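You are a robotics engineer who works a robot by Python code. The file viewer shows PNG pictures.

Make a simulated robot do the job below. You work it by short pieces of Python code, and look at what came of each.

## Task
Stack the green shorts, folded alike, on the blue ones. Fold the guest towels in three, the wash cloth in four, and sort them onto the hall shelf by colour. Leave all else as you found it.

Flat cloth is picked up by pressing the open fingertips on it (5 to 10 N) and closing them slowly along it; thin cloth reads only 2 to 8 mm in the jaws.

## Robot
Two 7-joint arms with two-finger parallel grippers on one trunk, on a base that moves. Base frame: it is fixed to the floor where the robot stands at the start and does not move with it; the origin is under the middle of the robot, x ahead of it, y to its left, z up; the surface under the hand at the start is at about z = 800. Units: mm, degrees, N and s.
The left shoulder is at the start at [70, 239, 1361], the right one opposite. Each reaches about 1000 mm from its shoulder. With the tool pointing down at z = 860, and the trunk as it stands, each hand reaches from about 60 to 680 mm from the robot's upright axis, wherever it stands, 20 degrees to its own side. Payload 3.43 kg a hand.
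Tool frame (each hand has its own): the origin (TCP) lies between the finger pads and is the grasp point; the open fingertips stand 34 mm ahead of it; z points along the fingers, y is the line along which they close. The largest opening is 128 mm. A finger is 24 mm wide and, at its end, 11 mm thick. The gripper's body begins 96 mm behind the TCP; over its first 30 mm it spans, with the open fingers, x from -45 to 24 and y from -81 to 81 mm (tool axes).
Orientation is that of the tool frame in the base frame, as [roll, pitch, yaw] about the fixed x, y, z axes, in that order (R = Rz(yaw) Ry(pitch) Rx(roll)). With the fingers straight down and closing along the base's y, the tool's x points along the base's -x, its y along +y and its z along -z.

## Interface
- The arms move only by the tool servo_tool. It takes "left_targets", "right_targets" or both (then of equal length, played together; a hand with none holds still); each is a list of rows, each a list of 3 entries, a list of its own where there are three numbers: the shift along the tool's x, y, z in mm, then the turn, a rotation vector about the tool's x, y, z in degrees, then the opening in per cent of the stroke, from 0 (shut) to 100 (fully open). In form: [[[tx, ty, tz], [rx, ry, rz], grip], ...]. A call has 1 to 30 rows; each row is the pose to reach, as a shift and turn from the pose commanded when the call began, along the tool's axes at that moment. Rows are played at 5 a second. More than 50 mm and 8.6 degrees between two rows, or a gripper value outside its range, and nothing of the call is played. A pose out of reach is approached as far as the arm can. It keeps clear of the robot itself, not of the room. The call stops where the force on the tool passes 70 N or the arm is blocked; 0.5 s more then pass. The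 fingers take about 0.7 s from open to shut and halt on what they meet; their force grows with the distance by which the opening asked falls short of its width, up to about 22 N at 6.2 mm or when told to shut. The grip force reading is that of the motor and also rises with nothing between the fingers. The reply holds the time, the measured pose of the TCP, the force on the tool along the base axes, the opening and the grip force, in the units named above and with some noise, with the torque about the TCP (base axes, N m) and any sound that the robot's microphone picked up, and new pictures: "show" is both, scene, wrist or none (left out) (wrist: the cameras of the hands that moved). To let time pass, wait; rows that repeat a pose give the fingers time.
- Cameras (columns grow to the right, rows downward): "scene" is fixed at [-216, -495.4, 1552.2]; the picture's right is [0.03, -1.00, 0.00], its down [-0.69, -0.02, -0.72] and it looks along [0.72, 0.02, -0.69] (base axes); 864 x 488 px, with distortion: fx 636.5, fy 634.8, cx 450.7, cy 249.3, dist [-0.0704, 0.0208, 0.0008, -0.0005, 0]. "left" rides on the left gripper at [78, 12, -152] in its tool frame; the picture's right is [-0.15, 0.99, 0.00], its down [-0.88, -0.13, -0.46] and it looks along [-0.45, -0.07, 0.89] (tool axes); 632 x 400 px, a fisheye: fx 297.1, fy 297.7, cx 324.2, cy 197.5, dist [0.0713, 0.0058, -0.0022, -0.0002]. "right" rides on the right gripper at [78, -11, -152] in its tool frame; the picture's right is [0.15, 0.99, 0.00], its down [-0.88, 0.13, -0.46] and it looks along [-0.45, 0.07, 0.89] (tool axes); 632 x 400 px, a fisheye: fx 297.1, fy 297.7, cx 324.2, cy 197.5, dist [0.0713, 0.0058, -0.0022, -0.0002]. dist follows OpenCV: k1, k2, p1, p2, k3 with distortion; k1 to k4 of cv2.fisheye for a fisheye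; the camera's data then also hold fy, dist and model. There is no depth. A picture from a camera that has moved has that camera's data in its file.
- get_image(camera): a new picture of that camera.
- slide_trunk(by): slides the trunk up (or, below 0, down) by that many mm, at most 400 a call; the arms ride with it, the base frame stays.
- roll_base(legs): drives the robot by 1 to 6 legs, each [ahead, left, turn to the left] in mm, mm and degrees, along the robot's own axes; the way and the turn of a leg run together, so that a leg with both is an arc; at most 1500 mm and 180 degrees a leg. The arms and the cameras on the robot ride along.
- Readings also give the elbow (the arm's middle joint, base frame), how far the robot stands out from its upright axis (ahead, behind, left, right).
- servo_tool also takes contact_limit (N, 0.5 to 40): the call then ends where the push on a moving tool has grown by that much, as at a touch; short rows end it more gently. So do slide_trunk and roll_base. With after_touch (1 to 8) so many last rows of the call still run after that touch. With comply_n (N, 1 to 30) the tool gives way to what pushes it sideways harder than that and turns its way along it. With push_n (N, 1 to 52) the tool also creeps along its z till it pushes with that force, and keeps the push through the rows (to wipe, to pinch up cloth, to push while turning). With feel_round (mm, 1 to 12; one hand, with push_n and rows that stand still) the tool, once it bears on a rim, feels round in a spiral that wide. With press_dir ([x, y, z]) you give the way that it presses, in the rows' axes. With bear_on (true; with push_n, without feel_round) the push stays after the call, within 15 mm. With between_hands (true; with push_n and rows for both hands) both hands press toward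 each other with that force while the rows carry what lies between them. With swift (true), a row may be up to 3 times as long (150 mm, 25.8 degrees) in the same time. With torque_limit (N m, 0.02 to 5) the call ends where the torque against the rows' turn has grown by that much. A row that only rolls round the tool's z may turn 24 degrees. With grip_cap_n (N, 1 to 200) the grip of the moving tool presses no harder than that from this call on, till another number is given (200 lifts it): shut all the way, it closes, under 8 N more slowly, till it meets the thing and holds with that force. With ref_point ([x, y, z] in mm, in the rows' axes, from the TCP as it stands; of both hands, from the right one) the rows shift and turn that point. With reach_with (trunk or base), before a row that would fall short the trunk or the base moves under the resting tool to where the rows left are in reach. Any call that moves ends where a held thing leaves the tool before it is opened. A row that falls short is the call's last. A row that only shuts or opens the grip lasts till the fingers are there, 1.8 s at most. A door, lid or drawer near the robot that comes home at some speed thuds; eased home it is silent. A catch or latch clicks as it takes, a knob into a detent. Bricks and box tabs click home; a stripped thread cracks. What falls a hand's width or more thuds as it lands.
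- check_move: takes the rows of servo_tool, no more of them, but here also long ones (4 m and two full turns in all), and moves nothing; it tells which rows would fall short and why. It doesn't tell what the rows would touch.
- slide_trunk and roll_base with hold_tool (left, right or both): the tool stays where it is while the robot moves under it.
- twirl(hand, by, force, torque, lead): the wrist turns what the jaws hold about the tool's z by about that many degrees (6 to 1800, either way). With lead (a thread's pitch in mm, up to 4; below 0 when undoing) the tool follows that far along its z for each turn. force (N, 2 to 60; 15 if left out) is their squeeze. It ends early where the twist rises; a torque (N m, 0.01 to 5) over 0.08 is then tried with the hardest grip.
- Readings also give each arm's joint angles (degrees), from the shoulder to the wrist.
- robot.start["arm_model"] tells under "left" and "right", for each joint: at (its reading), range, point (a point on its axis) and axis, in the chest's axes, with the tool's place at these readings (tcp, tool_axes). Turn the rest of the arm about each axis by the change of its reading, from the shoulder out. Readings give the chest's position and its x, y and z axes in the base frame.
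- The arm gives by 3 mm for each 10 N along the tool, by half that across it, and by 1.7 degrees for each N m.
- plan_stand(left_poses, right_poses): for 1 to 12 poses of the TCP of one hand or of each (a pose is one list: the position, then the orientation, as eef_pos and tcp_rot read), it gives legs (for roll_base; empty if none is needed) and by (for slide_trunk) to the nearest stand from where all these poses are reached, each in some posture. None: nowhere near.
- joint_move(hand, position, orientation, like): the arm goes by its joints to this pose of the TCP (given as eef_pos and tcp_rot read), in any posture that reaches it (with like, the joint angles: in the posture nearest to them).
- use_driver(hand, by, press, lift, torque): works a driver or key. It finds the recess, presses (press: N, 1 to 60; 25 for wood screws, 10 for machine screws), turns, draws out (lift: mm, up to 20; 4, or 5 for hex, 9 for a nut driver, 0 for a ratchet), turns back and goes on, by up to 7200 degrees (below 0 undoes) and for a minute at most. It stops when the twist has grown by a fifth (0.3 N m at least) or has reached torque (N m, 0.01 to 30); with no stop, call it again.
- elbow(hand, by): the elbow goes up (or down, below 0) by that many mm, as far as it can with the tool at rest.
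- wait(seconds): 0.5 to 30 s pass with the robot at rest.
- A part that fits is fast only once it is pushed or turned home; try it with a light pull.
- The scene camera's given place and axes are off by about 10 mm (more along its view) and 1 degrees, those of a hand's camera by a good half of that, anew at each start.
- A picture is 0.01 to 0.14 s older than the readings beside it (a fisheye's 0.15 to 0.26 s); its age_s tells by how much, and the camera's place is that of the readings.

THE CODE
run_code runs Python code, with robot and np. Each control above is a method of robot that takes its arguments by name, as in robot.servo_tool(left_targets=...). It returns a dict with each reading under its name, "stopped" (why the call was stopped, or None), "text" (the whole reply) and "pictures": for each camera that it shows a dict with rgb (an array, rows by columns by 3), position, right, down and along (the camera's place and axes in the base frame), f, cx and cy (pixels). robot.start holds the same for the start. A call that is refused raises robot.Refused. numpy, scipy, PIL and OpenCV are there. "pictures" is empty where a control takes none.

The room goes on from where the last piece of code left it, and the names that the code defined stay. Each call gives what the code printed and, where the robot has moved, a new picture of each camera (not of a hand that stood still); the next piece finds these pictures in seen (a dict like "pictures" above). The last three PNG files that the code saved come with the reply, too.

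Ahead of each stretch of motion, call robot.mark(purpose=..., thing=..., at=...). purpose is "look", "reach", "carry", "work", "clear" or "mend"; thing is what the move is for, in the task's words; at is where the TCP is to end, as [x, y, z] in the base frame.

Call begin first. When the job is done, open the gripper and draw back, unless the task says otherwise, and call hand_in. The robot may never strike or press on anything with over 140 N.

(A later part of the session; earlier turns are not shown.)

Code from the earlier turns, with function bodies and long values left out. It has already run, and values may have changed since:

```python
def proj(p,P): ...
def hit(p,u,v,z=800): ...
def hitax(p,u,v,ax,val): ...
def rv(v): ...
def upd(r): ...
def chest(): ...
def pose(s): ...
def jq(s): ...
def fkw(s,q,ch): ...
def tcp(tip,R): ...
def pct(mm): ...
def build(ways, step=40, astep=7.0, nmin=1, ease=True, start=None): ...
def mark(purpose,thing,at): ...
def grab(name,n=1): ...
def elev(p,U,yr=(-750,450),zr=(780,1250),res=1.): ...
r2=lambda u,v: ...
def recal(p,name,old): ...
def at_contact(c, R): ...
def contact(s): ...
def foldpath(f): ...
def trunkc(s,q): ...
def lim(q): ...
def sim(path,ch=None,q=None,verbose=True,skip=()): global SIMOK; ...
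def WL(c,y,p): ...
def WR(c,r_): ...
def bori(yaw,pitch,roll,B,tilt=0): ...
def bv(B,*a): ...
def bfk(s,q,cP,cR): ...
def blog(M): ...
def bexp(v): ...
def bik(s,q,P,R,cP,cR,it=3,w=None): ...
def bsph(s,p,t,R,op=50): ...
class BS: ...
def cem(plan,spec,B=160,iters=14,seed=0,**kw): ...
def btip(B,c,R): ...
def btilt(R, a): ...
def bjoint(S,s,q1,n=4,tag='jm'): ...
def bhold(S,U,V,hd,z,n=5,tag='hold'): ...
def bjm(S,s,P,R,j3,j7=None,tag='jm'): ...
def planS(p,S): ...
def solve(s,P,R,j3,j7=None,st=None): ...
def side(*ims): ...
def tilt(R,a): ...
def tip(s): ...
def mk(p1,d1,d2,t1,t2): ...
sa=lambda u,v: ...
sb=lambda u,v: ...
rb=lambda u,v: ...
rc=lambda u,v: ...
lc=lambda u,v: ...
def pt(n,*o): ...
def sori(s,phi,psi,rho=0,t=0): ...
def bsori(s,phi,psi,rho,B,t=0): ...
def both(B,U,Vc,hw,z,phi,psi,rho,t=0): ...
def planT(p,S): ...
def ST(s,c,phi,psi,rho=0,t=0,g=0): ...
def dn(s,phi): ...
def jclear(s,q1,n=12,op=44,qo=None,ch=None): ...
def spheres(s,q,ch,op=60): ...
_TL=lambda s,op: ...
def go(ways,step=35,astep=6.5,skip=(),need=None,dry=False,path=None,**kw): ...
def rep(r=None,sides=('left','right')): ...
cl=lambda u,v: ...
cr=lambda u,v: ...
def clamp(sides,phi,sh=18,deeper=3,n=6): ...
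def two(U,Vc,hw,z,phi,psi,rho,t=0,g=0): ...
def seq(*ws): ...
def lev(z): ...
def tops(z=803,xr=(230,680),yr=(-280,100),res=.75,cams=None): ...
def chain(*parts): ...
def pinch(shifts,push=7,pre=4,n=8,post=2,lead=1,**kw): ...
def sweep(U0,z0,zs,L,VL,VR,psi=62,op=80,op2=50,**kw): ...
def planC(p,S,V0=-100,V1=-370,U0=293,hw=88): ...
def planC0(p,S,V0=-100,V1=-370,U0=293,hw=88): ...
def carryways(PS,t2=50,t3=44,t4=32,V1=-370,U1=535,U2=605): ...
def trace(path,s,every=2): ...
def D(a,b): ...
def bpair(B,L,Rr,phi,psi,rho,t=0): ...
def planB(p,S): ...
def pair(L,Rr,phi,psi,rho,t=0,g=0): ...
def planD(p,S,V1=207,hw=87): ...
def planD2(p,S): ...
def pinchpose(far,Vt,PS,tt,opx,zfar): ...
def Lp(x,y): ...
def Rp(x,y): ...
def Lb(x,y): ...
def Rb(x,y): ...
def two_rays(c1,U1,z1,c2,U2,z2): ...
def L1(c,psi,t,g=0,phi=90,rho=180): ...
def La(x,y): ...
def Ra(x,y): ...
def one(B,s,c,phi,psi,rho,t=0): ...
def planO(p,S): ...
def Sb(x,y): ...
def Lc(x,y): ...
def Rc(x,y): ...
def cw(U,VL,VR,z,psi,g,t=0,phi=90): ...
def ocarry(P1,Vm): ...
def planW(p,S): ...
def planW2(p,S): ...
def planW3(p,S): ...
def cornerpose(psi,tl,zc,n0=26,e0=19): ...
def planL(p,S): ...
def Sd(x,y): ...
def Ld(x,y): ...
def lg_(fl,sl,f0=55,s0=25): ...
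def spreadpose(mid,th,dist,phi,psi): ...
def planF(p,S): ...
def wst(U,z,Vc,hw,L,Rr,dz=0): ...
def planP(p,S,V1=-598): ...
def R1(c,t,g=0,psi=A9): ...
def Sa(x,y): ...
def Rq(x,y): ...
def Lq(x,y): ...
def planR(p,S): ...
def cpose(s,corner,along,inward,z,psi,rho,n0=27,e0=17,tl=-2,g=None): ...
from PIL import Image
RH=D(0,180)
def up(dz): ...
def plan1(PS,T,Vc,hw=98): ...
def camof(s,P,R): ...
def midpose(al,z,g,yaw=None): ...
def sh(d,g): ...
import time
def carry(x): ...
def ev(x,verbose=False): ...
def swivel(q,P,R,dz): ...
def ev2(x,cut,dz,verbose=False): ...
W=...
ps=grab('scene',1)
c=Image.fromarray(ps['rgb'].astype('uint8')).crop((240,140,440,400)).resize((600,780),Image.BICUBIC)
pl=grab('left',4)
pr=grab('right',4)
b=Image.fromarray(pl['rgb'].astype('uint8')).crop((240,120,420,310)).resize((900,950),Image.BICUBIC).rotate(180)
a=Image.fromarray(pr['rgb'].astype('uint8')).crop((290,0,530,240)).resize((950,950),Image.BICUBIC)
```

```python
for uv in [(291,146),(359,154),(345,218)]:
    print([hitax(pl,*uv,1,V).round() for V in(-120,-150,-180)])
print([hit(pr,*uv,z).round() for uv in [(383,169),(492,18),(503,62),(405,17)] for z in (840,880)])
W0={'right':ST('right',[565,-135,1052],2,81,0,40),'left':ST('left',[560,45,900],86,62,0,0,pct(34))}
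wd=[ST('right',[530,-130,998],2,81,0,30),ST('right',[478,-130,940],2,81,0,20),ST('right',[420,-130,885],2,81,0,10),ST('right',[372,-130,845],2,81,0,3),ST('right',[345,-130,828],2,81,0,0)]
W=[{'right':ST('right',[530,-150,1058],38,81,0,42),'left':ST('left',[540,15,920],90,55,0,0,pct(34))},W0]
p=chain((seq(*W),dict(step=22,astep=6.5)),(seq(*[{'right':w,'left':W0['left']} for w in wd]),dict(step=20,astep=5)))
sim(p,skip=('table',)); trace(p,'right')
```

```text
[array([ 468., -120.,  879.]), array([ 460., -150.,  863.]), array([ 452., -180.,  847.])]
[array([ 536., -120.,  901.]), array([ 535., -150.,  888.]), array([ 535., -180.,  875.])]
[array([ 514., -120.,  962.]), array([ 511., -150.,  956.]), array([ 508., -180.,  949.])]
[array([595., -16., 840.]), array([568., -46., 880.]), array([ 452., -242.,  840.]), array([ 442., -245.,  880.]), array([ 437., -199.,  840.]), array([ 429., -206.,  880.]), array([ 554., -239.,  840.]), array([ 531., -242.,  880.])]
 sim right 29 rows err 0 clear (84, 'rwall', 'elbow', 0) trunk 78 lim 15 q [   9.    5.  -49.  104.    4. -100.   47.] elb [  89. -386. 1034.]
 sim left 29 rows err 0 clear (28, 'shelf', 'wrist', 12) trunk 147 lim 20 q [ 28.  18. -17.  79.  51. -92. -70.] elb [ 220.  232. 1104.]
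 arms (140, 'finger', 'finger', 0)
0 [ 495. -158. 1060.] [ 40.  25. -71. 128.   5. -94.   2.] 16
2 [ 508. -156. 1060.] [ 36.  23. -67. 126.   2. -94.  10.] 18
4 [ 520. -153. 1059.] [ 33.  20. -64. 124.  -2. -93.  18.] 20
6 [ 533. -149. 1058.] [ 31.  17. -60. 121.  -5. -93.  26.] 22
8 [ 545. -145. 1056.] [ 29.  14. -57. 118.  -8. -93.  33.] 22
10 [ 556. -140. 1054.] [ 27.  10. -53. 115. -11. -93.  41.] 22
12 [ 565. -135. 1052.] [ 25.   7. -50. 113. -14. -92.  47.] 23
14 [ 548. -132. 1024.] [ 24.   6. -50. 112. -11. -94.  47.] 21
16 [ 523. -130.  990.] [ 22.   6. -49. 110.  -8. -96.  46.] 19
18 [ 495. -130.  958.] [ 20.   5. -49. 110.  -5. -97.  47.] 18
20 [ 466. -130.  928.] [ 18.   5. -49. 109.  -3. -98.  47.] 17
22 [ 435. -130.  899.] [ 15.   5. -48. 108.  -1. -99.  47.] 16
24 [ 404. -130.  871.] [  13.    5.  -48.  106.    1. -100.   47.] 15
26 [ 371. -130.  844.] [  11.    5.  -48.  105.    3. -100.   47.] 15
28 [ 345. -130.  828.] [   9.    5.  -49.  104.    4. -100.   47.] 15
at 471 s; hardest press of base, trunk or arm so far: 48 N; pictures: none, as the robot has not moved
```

```python
LP=ST('left',[555,55,885],58,68,0,0,pct(34))
c=camof('left',*LP[:2]); print(c['position'].round(),[np.round(proj(c,np.array(x,float))) for x in([560,-70,803],[560,-190,803],[480,-130,803])])
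W0={'right':ST('right',[565,-135,1052],2,81,0,40),'left':LP}
W=[{'right':ST('right',[530,-150,1058],38,81,0,42),'left':ST('left',[535,12,918],77,56,0,0,pct(34))},W0]
wd=[ST('right',[530,-130,998],2,81,0,30),ST('right',[478,-130,940],2,81,0,20),ST('right',[420,-130,885],2,81,0,10),ST('right',[365,-130,845],2,81,0,4),ST('right',[325,-130,828],2,81,0,2)]
p=chain((seq(*W),dict(step=22,astep=6.5)),(seq(*[{'right':w,'left':LP} for w in wd]),dict(step=20,astep=5)))
mark('mend','wash cloth: trail it onto the table so two corners lie free',wd[-1][0])
r=go(None,path=p,skip=('table',),need=dict(lim=12,trunk=30,clear=28))
pl=grab('left',3);pr=grab('right',3);ps=grab('scene',2)
tops(z=804,xr=(280,620),yr=(-300,40),res=.55)
b=Image.fromarray(pl['rgb'].astype('uint8')).crop((80,100,340,320)).resize((945,800),Image.BICUBIC)
a=Image.fromarray(pr['rgb'].astype('uint8')).crop((150,30,510,310)).resize((1028,800),Image.BICUBIC)
side(b,a).save('b.png')
```

```text
[ 490.  182. 1028.] [array([280., 198.]), array([255., 249.]), array([205., 213.])]
 sim right 30 rows err 0 clear (84, 'rwall', 'elbow', 0) trunk 77 lim 15 q [  6.   6. -50. 108.   1. -99.  49.] elb [  69. -394. 1031.]
 sim left 30 rows err 0 clear (47, 'casing', 'elbow', 4) trunk 141 lim 20 q [ 20.  15. -14.  90.  34. -90. -42.] elb [ 176.  210. 1073.]
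 arms (111, 'body', 'body', 17)
right tcp [ 318.6 -128.8  861.1] tip [ 325.1 -128.8  827.7] F [-0.5  0.2  0. ] op 2.7 gf 3.2 q [   6.    6.  -51.  108.   -0. -100.   49.] elb [  67. -392. 1029.] (146, 'table', 'body')
left tcp [547.   68.4 915.9] tip [553.7  57.6 884.4] F [0.5 0.2 0.3] op 34.6 gf 0.1 q [ 20.  15. -13.  90.  34. -90. -42.] elb [ 172.  211. 1072.] (55, 'casing', 'elbow')
at 478 s; hardest press of base, trunk or arm so far: 48 N; pictures: scene, right, left, a.png, b.png
```

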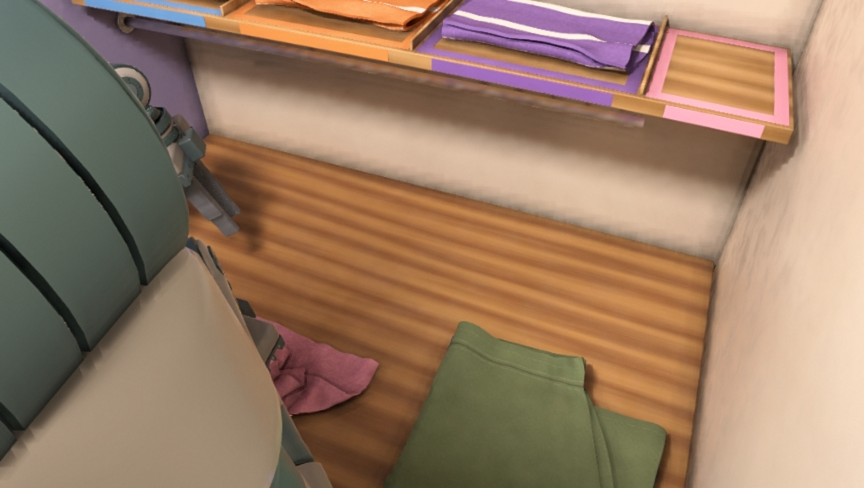

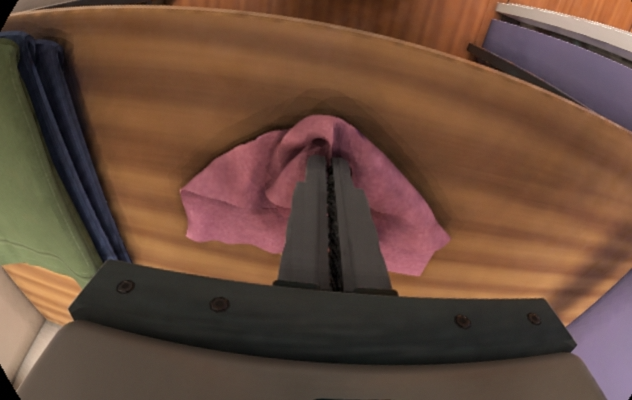

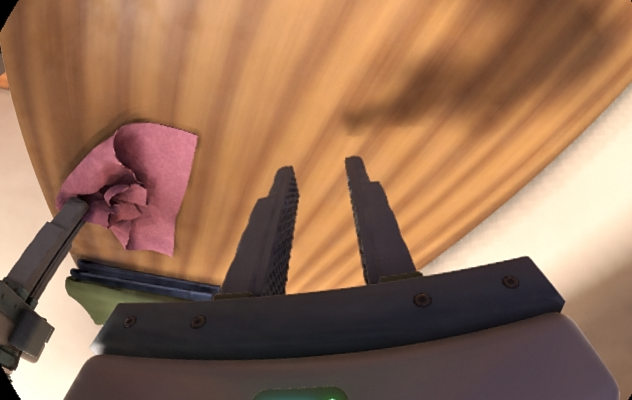

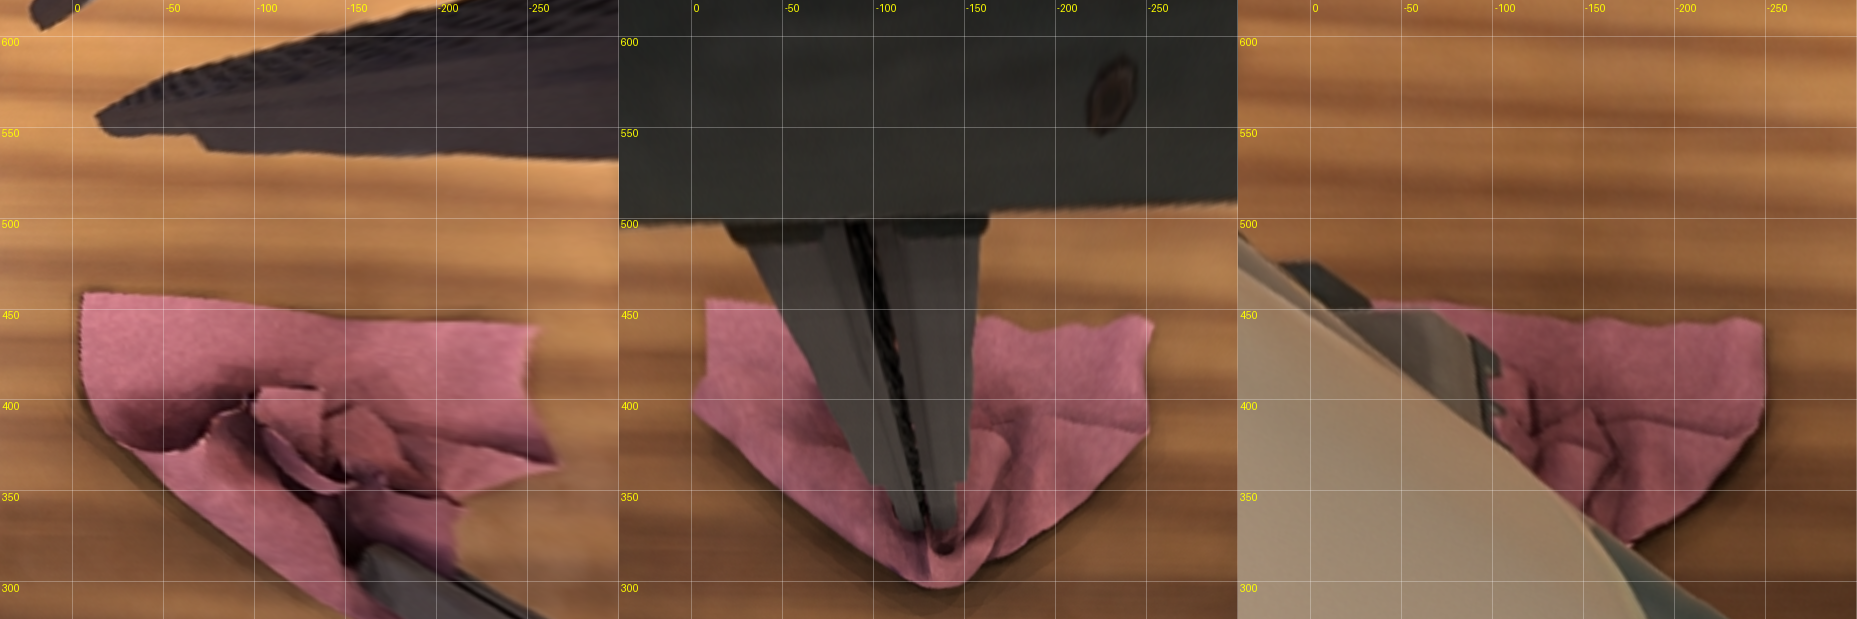

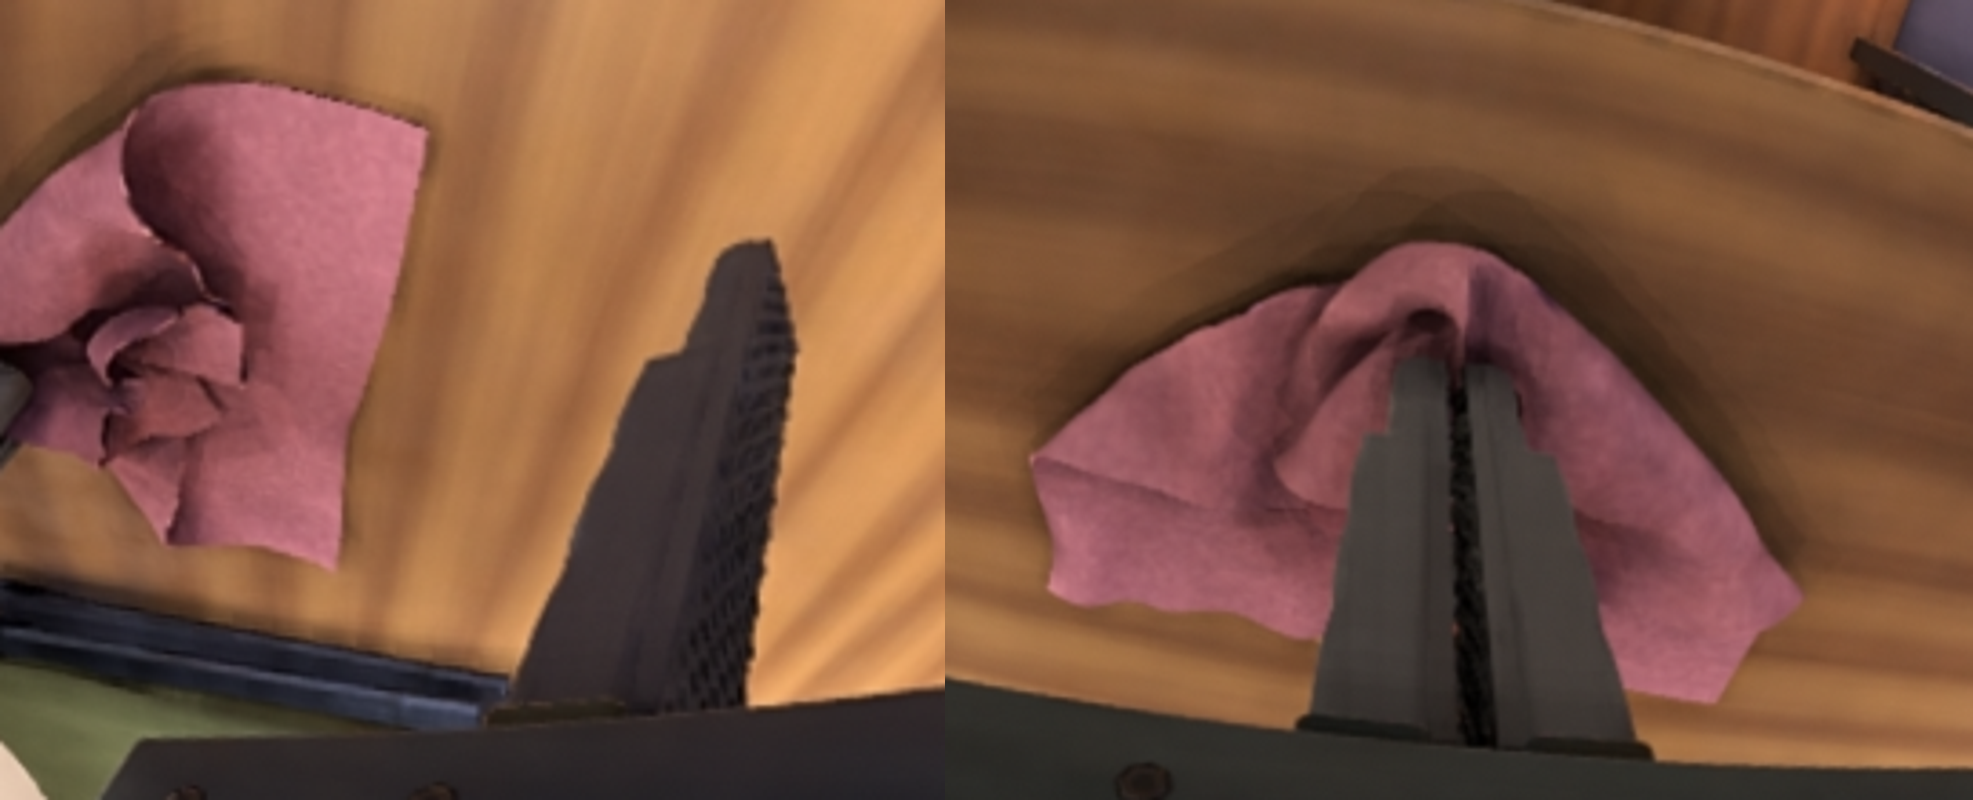

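```python
op=34
CL=dict(corner=(457,-6),along=(-.057,-.998),inward=(-.998,.057))
CR=dict(corner=(443,-252),along=(.057,.998),inward=(-.998,.057))
hov={'left':cpose('left',z=834,psi=73,rho=0,e0=12,**CL),'right':cpose('right',z=834,psi=64,rho=180,e0=12,**CR)}
P,R=pose('right')
w0={'right':(P+[0,0,2],R,pct(26)),'left':(*pose('left'),pct(34))}
w1={'right':(P+[2,0,42],R,pct(34)),'left':ST('left',[535,40,878],66,69,0,0,pct(34))}
w2={'right':ST('right',[385,-190,880],-42,82,0,0,pct(34)),'left':ST('left',[485,0,860],82,72,0,0,pct(34))}
p=chain((seq(w0),dict(step=5,nmin=2,ease=False)),(seq(w1,w2,hov),dict(step=22,astep=7.5)))
mark('reach','wash cloth: its two far corners',hov['right'][0])
r=go(None,path=p,skip=('table',),need=dict(lim=12,trunk=30,clear=28))
pl=grab('left',3);pr=grab('right',3);ps=grab('scene',2)
tops(z=802,xr=(280,520),yr=(-300,40),res=.55)
print(contact('left'),contact('right'))
```

```text
sim right 19 rows err 0 clear (78, 'stack', 'finger', 18) trunk 28 lim 2 q [  10.  -11.   10.   94.   15. -106.   90.] elb [ 104. -294. 1043.]
 sim left 19 rows err 0 clear (56, 'casing', 'elbow', 3) trunk 132 lim 20 q [ 18.  14. -29.  92.  37. -95. -62.] elb [ 159.  202. 1063.]
 arms (107, 'body', 'body', 7)
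Traceback (most recent call last):
  File "code240", line 11, in <module>
    r=go(None,path=p,skip=('table',),need=dict(lim=12,trunk=30,clear=28))
  File "code67", line 11, in go
    if bad: raise RuntimeError('NOT PLAYED '+str(bad))
            ^^^^^^^^^^^^^^^^^^^^^^^^^^^^^^^^^^^^^^^^^^
RuntimeError: NOT PLAYED ['trunk', 'lim']
at 478 s; hardest press of base, trunk or arm so far: 48 N; pictures: none, as the robot has not moved
```

```python
CH=chest()
for dz in (0,6,12,20):
    qq=swivel(jq('right'),*pose('right'),dz) if dz else jq('right')
    w1={'right':ST('right',[345,-135,868],-3,79,0,6,pct(34)),'left':ST('left',[535,40,878],66,69,0,0,pct(34))}
    w2={'right':ST('right',[400,-190,870],-42,90,0,8,pct(34)),'left':ST('left',[485,0,860],82,72,0,0,pct(34))}
    w2['right']=(lambda R:(tcp([400,-190,870],R),R,pct(34)))(rv([12,0,0])@sori('right',-42,84,0,8))
    p=chain((seq(w0),dict(step=5,nmin=2,ease=False)),(seq(w1,w2,hov),dict(step=22,astep=7.5)))
    print(dz,qq.round(),fkw('right',qq,CH)[0][3].round(),w2['right'][1][:,2].round(2)); sim(p,q={'right':qq},skip=('table',))
```

```text
0 [   6.    6.  -51.  108.   -0. -100.   49.] [  68. -390. 1030.] [ 0.22  0.13 -0.97]
 sim right 19 rows err 0 clear (78, 'stack', 'finger', 18) trunk 40 lim 10 q [   9.   -8.    6.   94.   18. -105.   93.] elb [ 102. -313. 1040.]
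 sim left 19 rows err 0 clear (56, 'casing', 'elbow', 4) trunk 132 lim 20 q [ 18.  14. -29.  92.  37. -95. -62.] elb [ 159.  202. 1063.]
 arms (127, 'body', 'body', 6)
6 [ 10.   9. -55. 108.   4. -99.  54.] [  92. -409. 1036.] [ 0.22  0.13 -0.97]
 sim right 19 rows err 0 clear (78, 'stack', 'finger', 18) trunk 63 lim 12 q [   9.   -3.    1.   94.   24. -103.   99.] elb [ 101. -344. 1037.]
 sim left 19 rows err 0 clear (56, 'casing', 'elbow', 4) trunk 132 lim 20 q [ 18.  14. -29.  92.  37. -95. -62.] elb [ 159.  202. 1063.]
 arms (127, 'body', 'body', 6)
12 [ 12.  11. -59. 108.   7. -99.  59.] [ 111. -422. 1042.] [ 0.22  0.13 -0.97]
 sim right 19 rows err 0 clear (78, 'stack', 'finger', 18) trunk 75 lim 13 q [   9.    1.   -4.   94.   28. -100.  103.] elb [ 102. -371. 1036.]
 sim left 19 rows err 0 clear (56, 'casing', 'elbow', 4) trunk 132 lim 20 q [ 18.  14. -29.  92.  37. -95. -62.] elb [ 159.  202. 1063.]
 arms (127, 'body', 'body', 6)
20 [ 14.  12. -61. 108.   9. -98.  61.] [ 122. -428. 1046.] [ 0.22  0.13 -0.97]
 sim right 19 rows err 0 clear (78, 'stack', 'finger', 18) trunk 82 lim 13 q [  9.   3.  -7.  94.  30. -99. 106.] elb [ 103. -386. 1037.]
 sim left 19 rows err 0 clear (56, 'casing', 'elbow', 4) trunk 132 lim 20 q [ 18.  14. -29.  92.  37. -95. -62.] elb [ 159.  202. 1063.]
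 arms (127, 'body', 'body', 6)
at 478 s; hardest press of base, trunk or arm so far: 48 N; pictures: none, as the robot has not moved
```

```python
mark('reach','wash cloth: its two far corners',hov['right'][0])
r=robot.elbow(hand='right',by=10); upd(r); rep(r,sides=('right',))
P,R=pose('right')
w0={'right':(P+[0,0,2],R,pct(26)),'left':(*pose('left'),pct(34))}
p=chain((seq(w0),dict(step=5,nmin=2,ease=False)),(seq(w1,w2,hov),dict(step=22,astep=7.5)))
r=go(None,path=p,skip=('table',),need=dict(lim=12,trunk=30,clear=28))
pl=grab('left',3);pr=grab('right',3);ps=grab('scene',2)
tops(z=802,xr=(280,520),yr=(-300,40),res=.55)
print(contact('left'),contact('right'))
```

```text
right tcp [ 320.4 -130.5  859.6] tip [ 326.9 -130.5  826.2] F [-0.1  0.4  0.7] op 2.7 gf 3.4 q [ 10.   9. -56. 108.   4. -99.  55.] elb [  94. -416. 1035.] (145, 'table', 'body')
 sim right 19 rows err 0 clear (78, 'stack', 'finger', 18) trunk 63 lim 13 q [   9.   -3.    0.   95.   24. -102.  100.] elb [ 101. -348. 1037.]
 sim left 19 rows err 0 clear (57, 'casing', 'elbow', 3) trunk 133 lim 20 q [ 18.  15. -29.  92.  37. -95. -62.] elb [ 159.  201. 1063.]
 arms (127, 'body', 'body', 6)
right tcp [ 433.7 -244.6  869.9] tip [ 433.4 -229.6  839.4] F [-0.6 -0.1 -0.9] op 33.6 gf 0.0 q [   8.   -3.    0.   96.   24. -103.  100.] elb [  99. -348. 1033.] (79, 'stack', 'finger')
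left tcp [446.6 -19.8 870.5] tip [445.1 -29.7 838. ] F [ 0.6  0.  -0.1] op 34.6 gf 0.1 q [ 18.  15. -30.  93.  38. -94. -61.] elb [ 157.  203. 1066.] (62, 'casing', 'elbow')
[445.65007002 -18.26140713 834.49058888] [ 432.54599431 -240.39179041  834.10963406]
at 483 s; hardest press of base, trunk or arm so far: 48 N; pictures: scene, right, left, a.png
```

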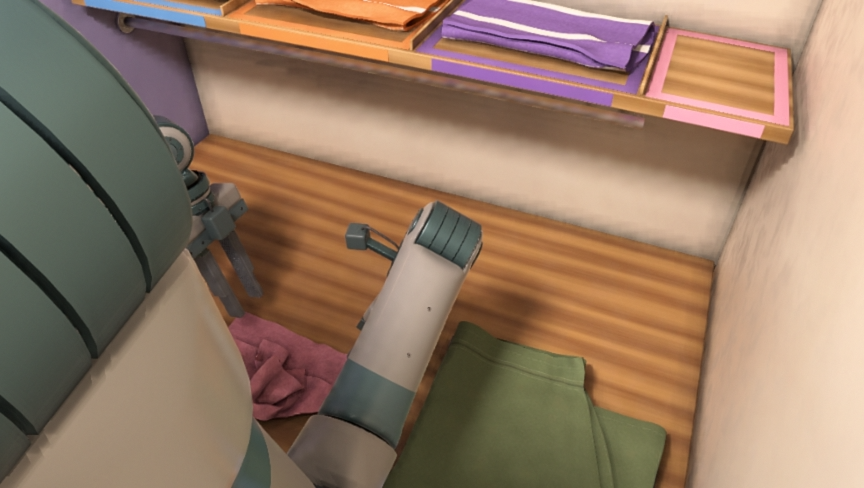

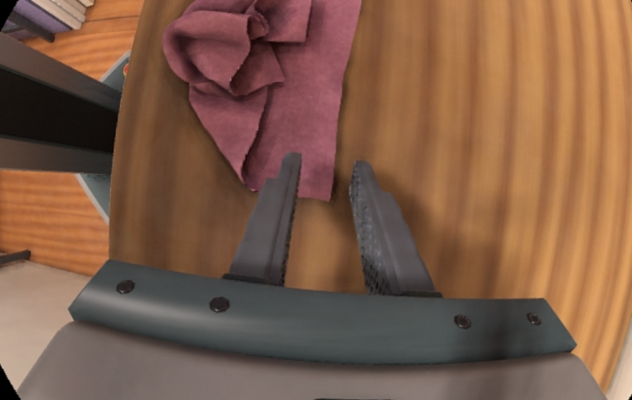

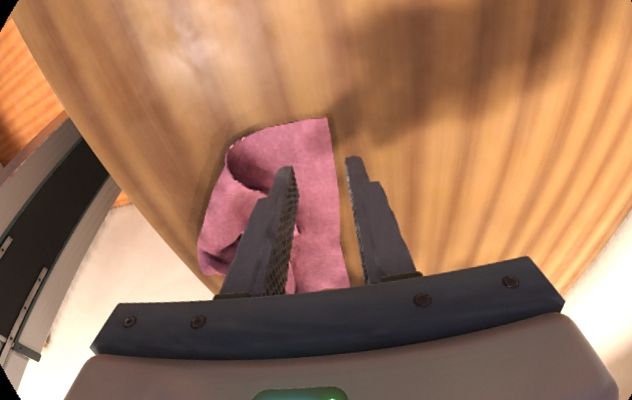

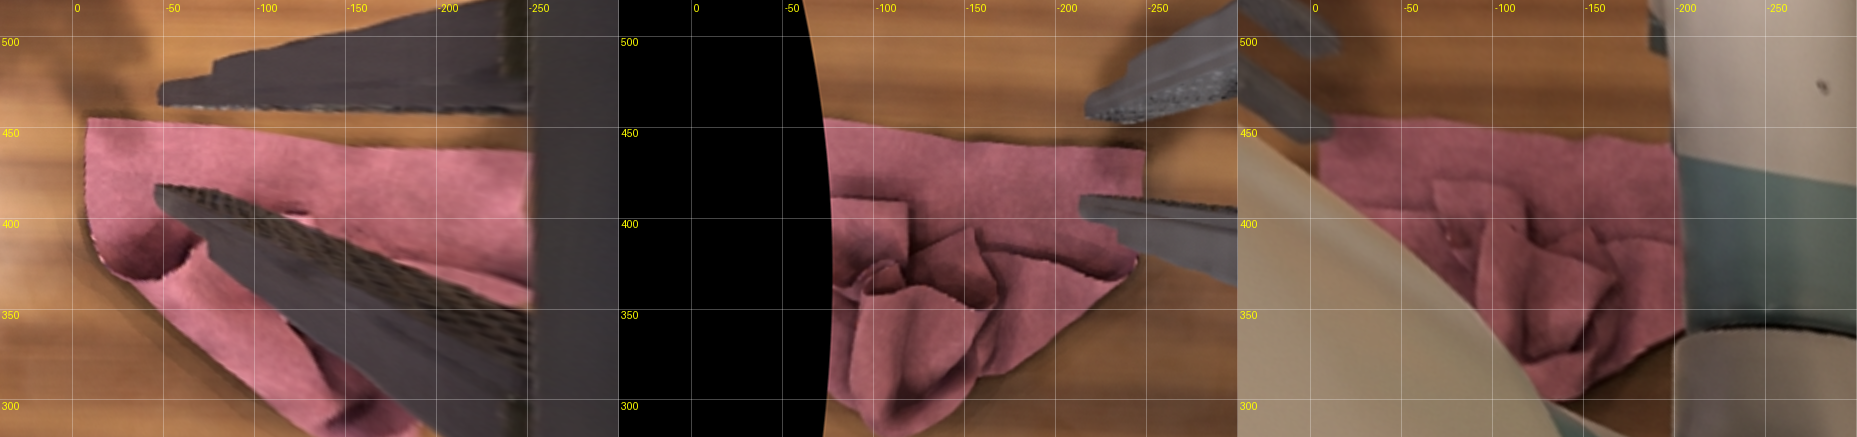

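```python
CL=dict(corner=(455.5,-8.5),along=(-.06,-.998),inward=(-.998,.06))
CR=dict(corner=(437.5,-249.5),along=(.05,.998),inward=(-.998,.05))
w={'left':cpose('left',z=805,psi=73,rho=0,e0=12,**CL),'right':cpose('right',z=805,psi=64,rho=180,e0=13,**CR)}
mark('reach','wash cloth: pinch its two far corners',w['right'][0])
r=go(seq(w),step=12,skip=('table',),need=dict(lim=12,trunk=25))
r=pinch({'left':np.array([*CL['inward'],0])*15.5,'right':np.array([*CR['inward'],0])*15.5},push=6,n=7,pre=4,post=3)
print(contact('left'),contact('right'))
pl=grab('left',2);pr=grab('right',2)
a=Image.fromarray(pr['rgb'].astype('uint8')).crop((160,20,460,260)).resize((900,720),Image.BICUBIC)
b=Image.fromarray(pl['rgb'].astype('uint8')).crop((160,40,460,280)).resize((900,720),Image.BICUBIC)
side(b,a).save('b.png')
```

```text
sim left 4 rows err 0 clear (64, 'casing', 'elbow', 0) trunk 131 lim 22 q [ 18.  14. -30.  88.  37. -90. -64.] elb [ 156.  199. 1062.]
 sim right 4 rows err 0 clear (62, 'stack', 'body', 3) trunk 58 lim 13 q [  8.  -3.  -0.  91.  23. -98.  97.] elb [  94. -347. 1035.]
 arms (164, 'body', 'cam', 3)
left tcp [446.7 -22.  838.4] tip [445.  -31.6 805.8] F [-1.2  0.  -0.4] op 34.6 gf 0.0 q [ 17.  14. -30.  88.  36. -90. -64.] elb [ 153.  195. 1063.] (70, 'casing', 'elbow')
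right tcp [ 428.9 -239.1  840.8] tip [ 428.8 -224.   810.3] F [ 0.  -0.4  0.8] op 33.6 gf 0.0 q [  7.  -3.  -0.  92.  23. -98.  98.] elb [  88. -348. 1033.] (64, 'stack', 'body')
left tcp [432.  -22.6 838.1] tip [430.4 -32.6 805.7] F [ 1.7 -1.4  6.5] op 4.8 gf 3.9 q [ 15.  14. -30.  90.  36. -90. -63.] elb [ 141.  199. 1057.] (67, 'casing', 'elbow')
right tcp [ 414.3 -236.4  836.1] tip [ 414.3 -221.4  805.6] F [1.4 1.7 6.8] op 2.1 gf 21.9 q [  5.  -4.  -0.  93.  23. -97.  97.] elb [  77. -343. 1034.] (63, 'stack', 'body')
[430.9810446  -21.16742901 802.08748135] [ 413.61209047 -232.08742257  800.31602278]
at 487 s; hardest press of base, trunk or arm so far: 48 N; pictures: scene, right, left, b.png
```

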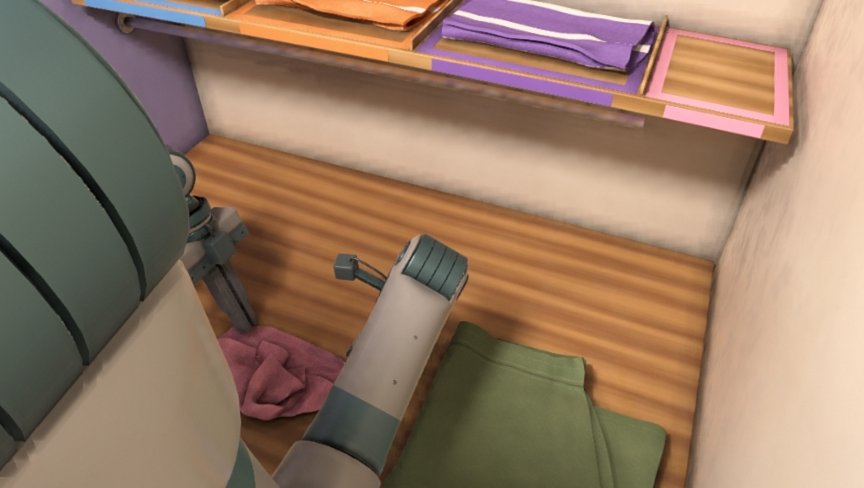

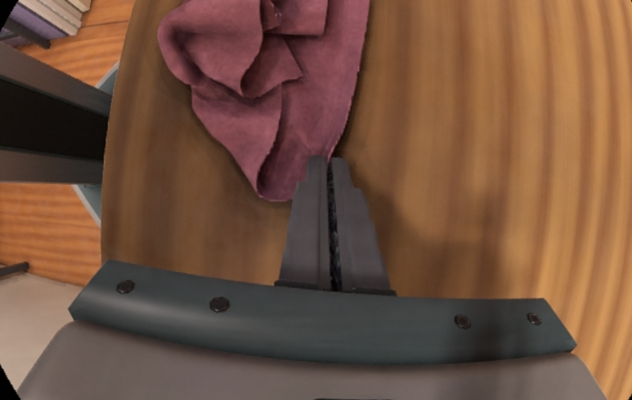

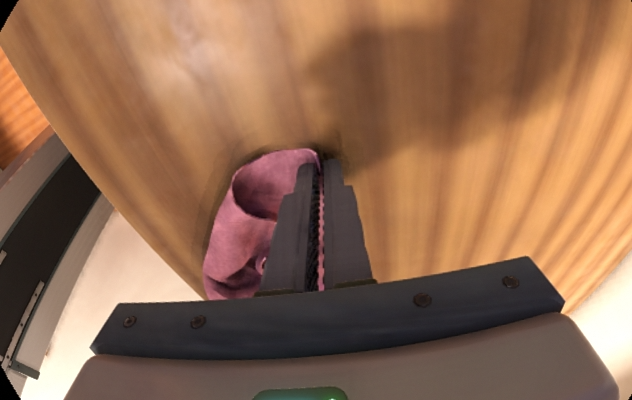

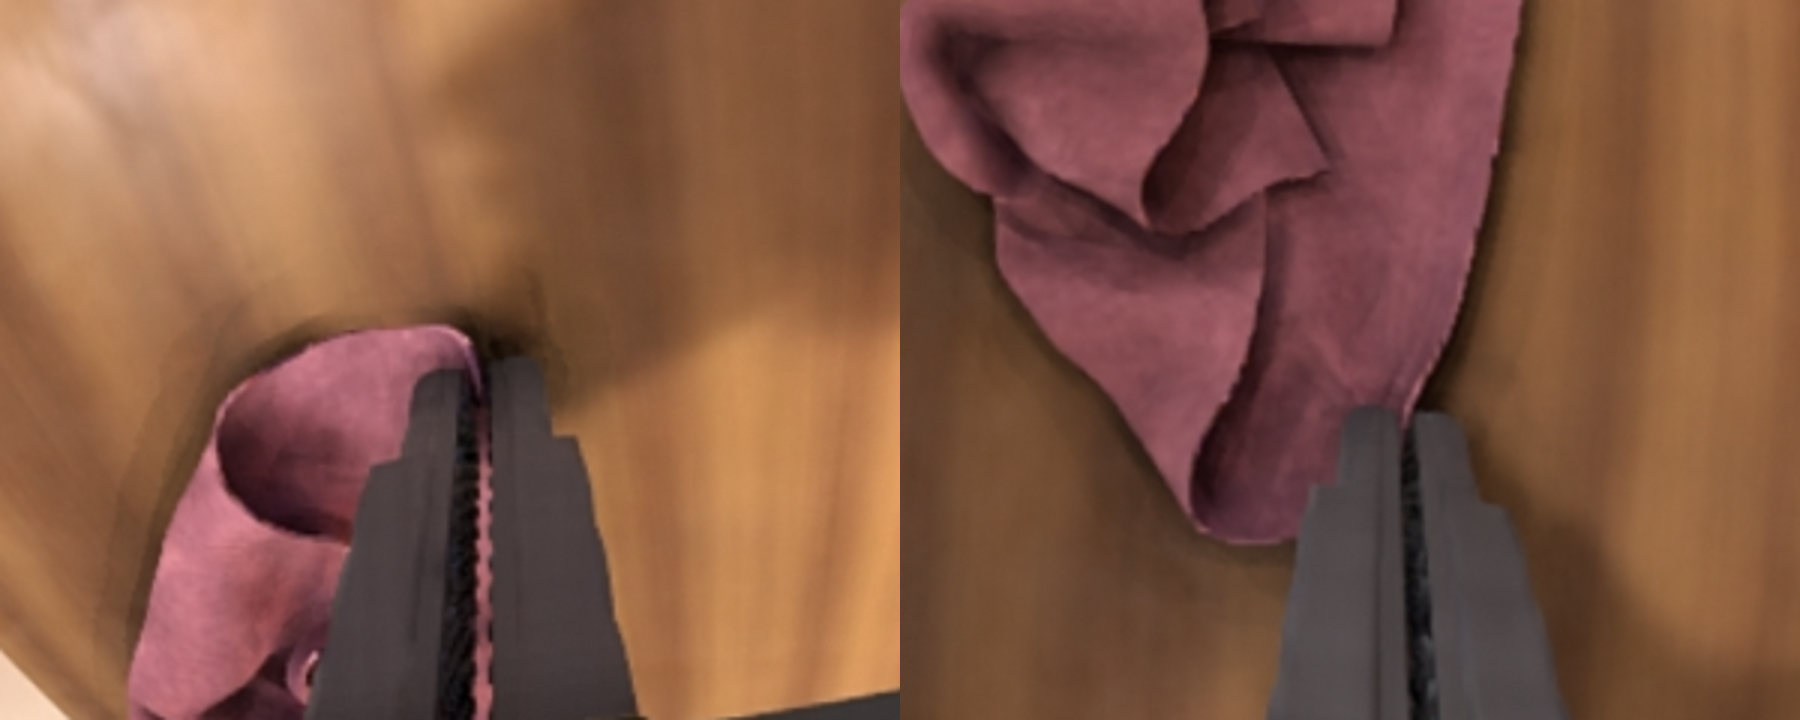

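```python
PS,T,Vc=D(73,63),D(30,35),-130
w1=pair([442,-33,850],[432,-223,850],D(93,87),D(73,64),RH,3)
w2=pair([505,-33,958],[502,-226,958],D(91,89),PS,RH,D(17,20))
w3=two(582,Vc,97,1062,90,PS,RH,T)
mark('work','wash cloth: lift by two corners to spread it',w3['right'][0])
p=chain((seq(up(10)),dict(step=3.4,ease=False)),(seq(w1,w2,w3),dict(step=20,astep=6)))
r=go(None,path=p,skip=('table',),need=dict(lim=12,trunk=30,clear=25))
time.sleep(2)
pl=grab('left',1);pr=grab('right',1);ps=grab('scene',1)
side(*[elev(p_,583,yr=(-300,40),zr=(780,1120),res=.6) for p_ in (ps,pr)]).save('a.png')
side(Image.fromarray(pl['rgb'].astype('uint8')),Image.fromarray(pr['rgb'].astype('uint8'))).resize((1896,600),Image.BICUBIC).save('b.png')
```

```text
sim left 19 rows err 0 clear (53, 'casing', 'elbow', 9) trunk 128 lim 20 q [ 28.  16. -27. 112.  28. -94. -57.] elb [ 223.  211. 1100.]
 sim right 19 rows err 0 clear (57, 'shelf', 'body', 18) trunk 47 lim 15 q [ 19.  -2.  -1. 113.  25. -96.  93.] elb [ 170. -352. 1061.]
 arms (160, 'body', 'cam', 4)
left tcp [ 564.9  -26.6 1086.8] tip [ 581.2  -36.3 1058.6] F [-0.8 -2.3  0.4] op 1.8 gf 21.9 q [ 28.  16. -27. 113.  27. -94. -56.] elb [ 221.  208. 1098.] (60, 'shelf', 'body')
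right tcp [ 565.4 -241.6 1084.7] tip [ 582.6 -226.2 1059.7] F [-0.   2.2  0.5] op 1.9 gf 22.0 q [ 18.  -2.  -2. 114.  24. -96.  94.] elb [ 168. -351. 1060.] (59, 'shelf', 'body')
at 494 s; hardest press of base, trunk or arm so far: 48 N; pictures: scene, right, left, a.png, b.png
```

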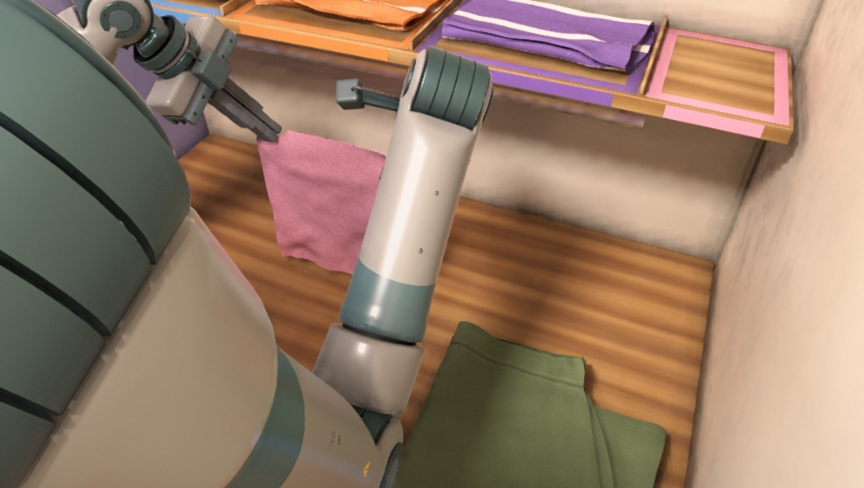

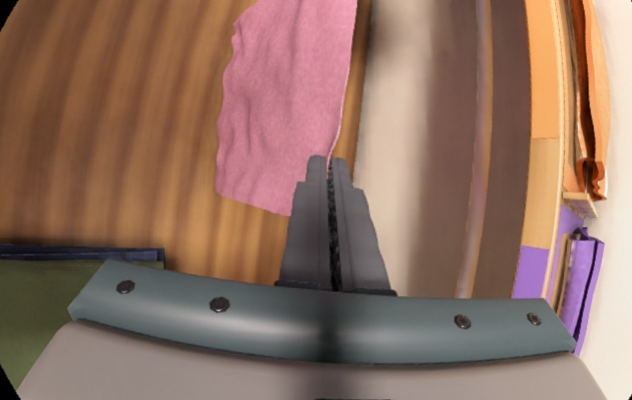

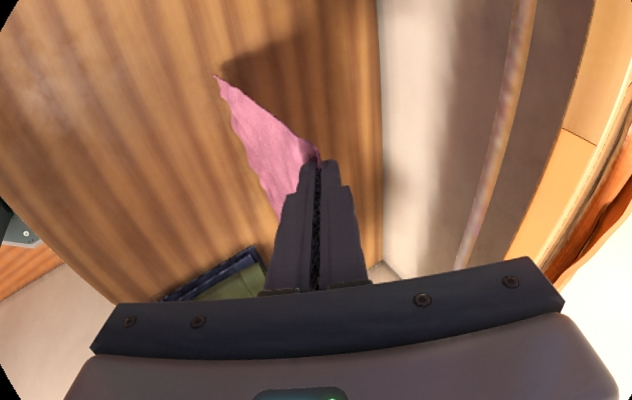

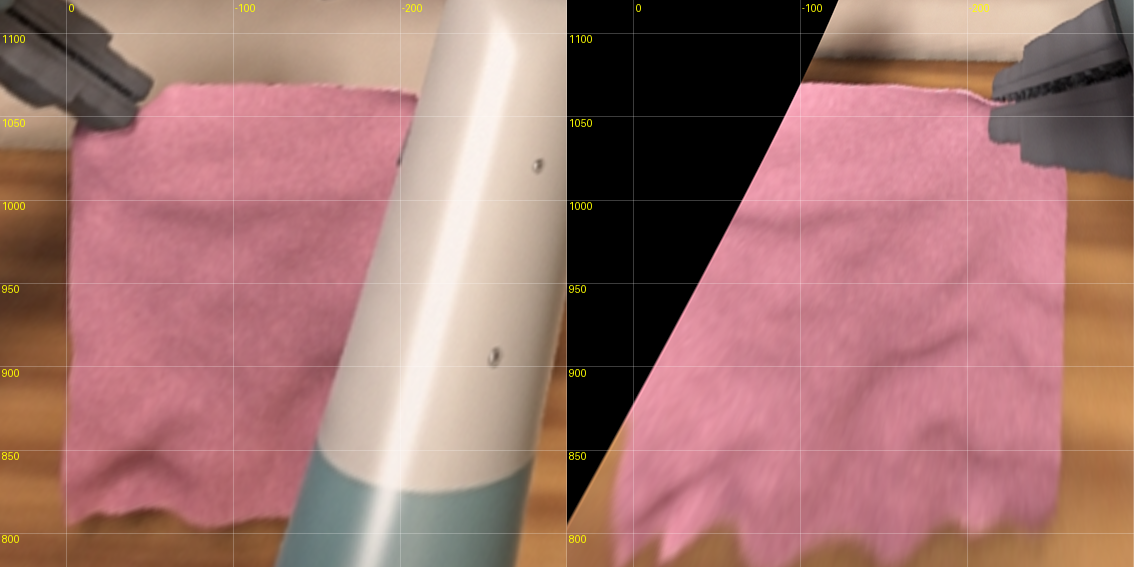

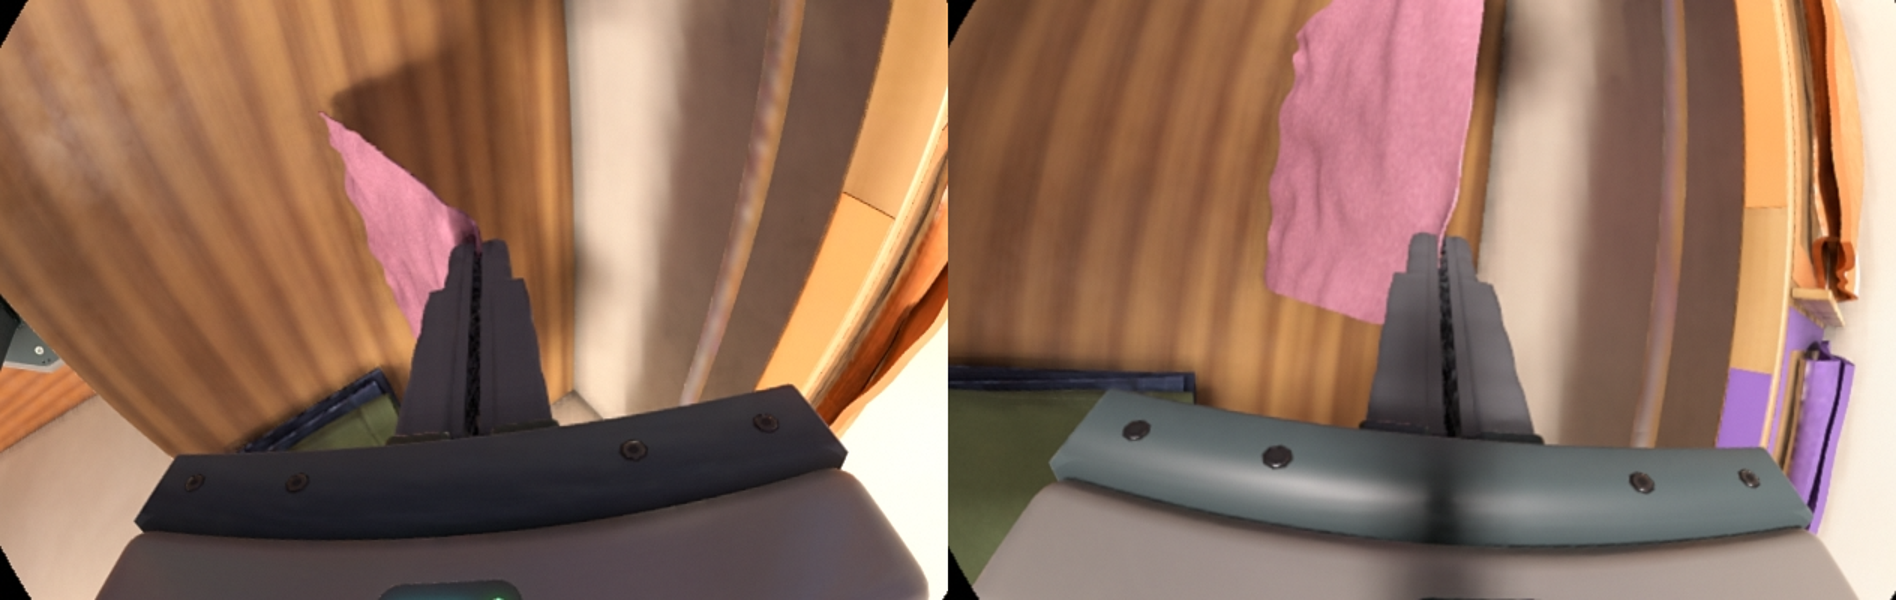

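```python
hw=97
lay=[two(540,Vc,hw,1030,90,PS,RH,D(27,32)),two(487,Vc,hw,1000,90,D(74,63),RH,D(22,27)),two(437,Vc,hw,958,90,D(75,62),RH,D(16,20)),two(390,-131,hw,918,90,D(76,62),RH,D(10,13)),two(355,-132,hw,905,90,D(76,61),RH,D(8,10))]
mark('work','wash cloth: lay it flat for the first fold',lay[-1]['right'][0])
r=go(seq(*lay),step=17,skip=('table',),need=dict(lim=12,trunk=30,clear=25))
pl=grab('left',2);pr=grab('right',2);ps=grab('scene',2)
tops(z=802,xr=(300,620),yr=(-300,40),res=.6)
```

```text
sim left 17 rows err 0 clear (40, 'casing', 'elbow', 16) trunk 128 lim 14 q [   6.   18.  -32.  122.   26. -101.  -49.] elb [  71.  228. 1046.]
 sim right 17 rows err 0 clear (61, 'shelf', 'body', 0) trunk 22 lim 11 q [  -5.   -2.    0.  120.   28. -104.   96.] elb [  -5. -354. 1026.]
 arms (162, 'body', 'cam', 13)
Traceback (most recent call last):
  File "code245", line 4, in <module>
    r=go(seq(*lay),step=17,skip=('table',),need=dict(lim=12,trunk=30,clear=25))
  File "code67", line 11, in go
    if bad: raise RuntimeError('NOT PLAYED '+str(bad))
            ^^^^^^^^^^^^^^^^^^^^^^^^^^^^^^^^^^^^^^^^^^
RuntimeError: NOT PLAYED ['trunk', 'lim']
at 494 s; hardest press of base, trunk or arm so far: 48 N; pictures: none, as the robot has not moved
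```

```python
CH=chest()
for dz,Ue,pr_ in [(0,395,56),(0,380,54),(4,370,60),(8,360,61)]:
    qq=swivel(jq('right'),*pose('right'),dz) if dz else jq('right')
    lay=[two(540,Vc,hw,1030,90,PS,RH,D(27,32)),two(487,Vc,hw,1000,90,D(74,61),RH,D(22,27)),two(437,-131,hw,955,90,D(75,(61+pr_)/2),RH,D(16,20)),two(Ue,-132,hw,905,90,D(76,pr_),RH,D(8,12))]
    print(dz,Ue,qq.round(),fkw('right',qq,CH)[0][3].round()); sim(build(seq(*lay),step=17),q={'right':qq},skip=('table',))
```

```text
0 395 [ 18.  -2.  -2. 114.  24. -96.  94.] [ 169. -349. 1059.]
 sim left 15 rows err 0 clear (45, 'casing', 'elbow', 8) trunk 129 lim 15 q [  10.   17.  -31.  116.   28. -100.  -50.] elb [ 103.  220. 1050.]
 sim right 15 rows err 0 clear (61, 'shelf', 'body', 0) trunk 38 lim 14 q [  -1.   -2.    3.  114.   34. -101.   93.] elb [  25. -360. 1026.]
 arms (164, 'body', 'cam', 0)
0 380 [ 18.  -2.  -2. 114.  24. -96.  94.] [ 169. -349. 1059.]
 sim left 16 rows err 0 clear (45, 'casing', 'elbow', 8) trunk 129 lim 15 q [   9.   18.  -31.  118.   27. -100.  -50.] elb [  91.  223. 1048.]
 sim right 16 rows err 0 clear (61, 'shelf', 'body', 0) trunk 34 lim 15 q [  -3.   -1.    4.  115.   37. -100.   92.] elb [  10. -361. 1026.]
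 arms (164, 'body', 'cam', 0)
4 370 [ 19.   6.  -8. 113.  30. -91. 102.] [ 176. -407. 1063.]
 sim left 16 rows err 0 clear (43, 'casing', 'elbow', 14) trunk 128 lim 15 q [   7.   18.  -31.  120.   27. -100.  -49.] elb [  83.  225. 1047.]
 sim right 16 rows err 0 clear (61, 'shelf', 'body', 0) trunk 81 lim 20 q [ -4.   7.  -7. 119.  35. -95. 105.] elb [   5. -420. 1029.]
 arms (164, 'body', 'cam', 0)
8 360 [ 20.   9. -12. 113.  32. -89. 106.] [ 178. -429. 1067.]
 sim left 17 rows err 0 clear (41, 'casing', 'elbow', 16) trunk 128 lim 15 q [   6.   18.  -32.  121.   26. -100.  -49.] elb [  75.  227. 1046.]
 sim right 17 rows err 0 clear (60, 'shelf', 'body', 0) trunk 93 lim 22 q [ -5.  11. -11. 121.  35. -93. 109.] elb [   1. -446. 1033.]
 arms (164, 'body', 'cam', 0)
at 494 s; hardest press of base, trunk or arm so far: 48 N; pictures: none, as the robot has not moved
```

```python
Ue,pr_=380,55
lay=[two(540,Vc,hw,1030,90,PS,RH,D(27,32)),two(487,Vc,hw,1000,90,D(74,61),RH,D(22,27)),two(437,-131,hw,958,90,D(75,58),RH,D(16,20)),two(Ue,-132,hw,912,90,D(76,pr_),RH,D(9,13))]
mark('work','wash cloth: lay it flat for the first fold',lay[-1]['right'][0])
r=go(seq(*lay),step=17,skip=('table',),need=dict(lim=12,trunk=30,clear=25))
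pl=grab('left',2);pr=grab('right',2);ps=grab('scene',2)
tops(z=802,xr=(300,620),yr=(-300,40),res=.6)
```

```text
sim left 16 rows err 0 clear (44, 'casing', 'elbow', 13) trunk 129 lim 15 q [   8.   18.  -31.  120.   27. -100.  -49.] elb [  90.  224. 1049.]
 sim right 16 rows err 0 clear (60, 'shelf', 'body', 0) trunk 32 lim 14 q [  -4.   -2.    4.  117.   35. -101.   93.] elb [   9. -360. 1026.]
 arms (164, 'body', 'cam', 0)
left tcp [374.4 -25.8 943.9] tip [379.3 -34.1 911.3] F [ 0.2 -3.4  0.1] op 1.8 gf 22.0 q [   8.   18.  -31.  120.   28. -100.  -49.] elb [  88.  226. 1049.] (39, 'casing', 'elbow')
right tcp [ 373.7 -245.9  938.1] tip [ 380.  -226.3  911. ] F [-0.3  3.2 -0.1] op 1.9 gf 21.7 q [  -4.   -2.    4.  117.   35. -100.   92.] elb [   5. -358. 1024.] (114, 'stack', 'finger')
at 498 s; hardest press of base, trunk or arm so far: 48 N; pictures: scene, right, left, a.png
```

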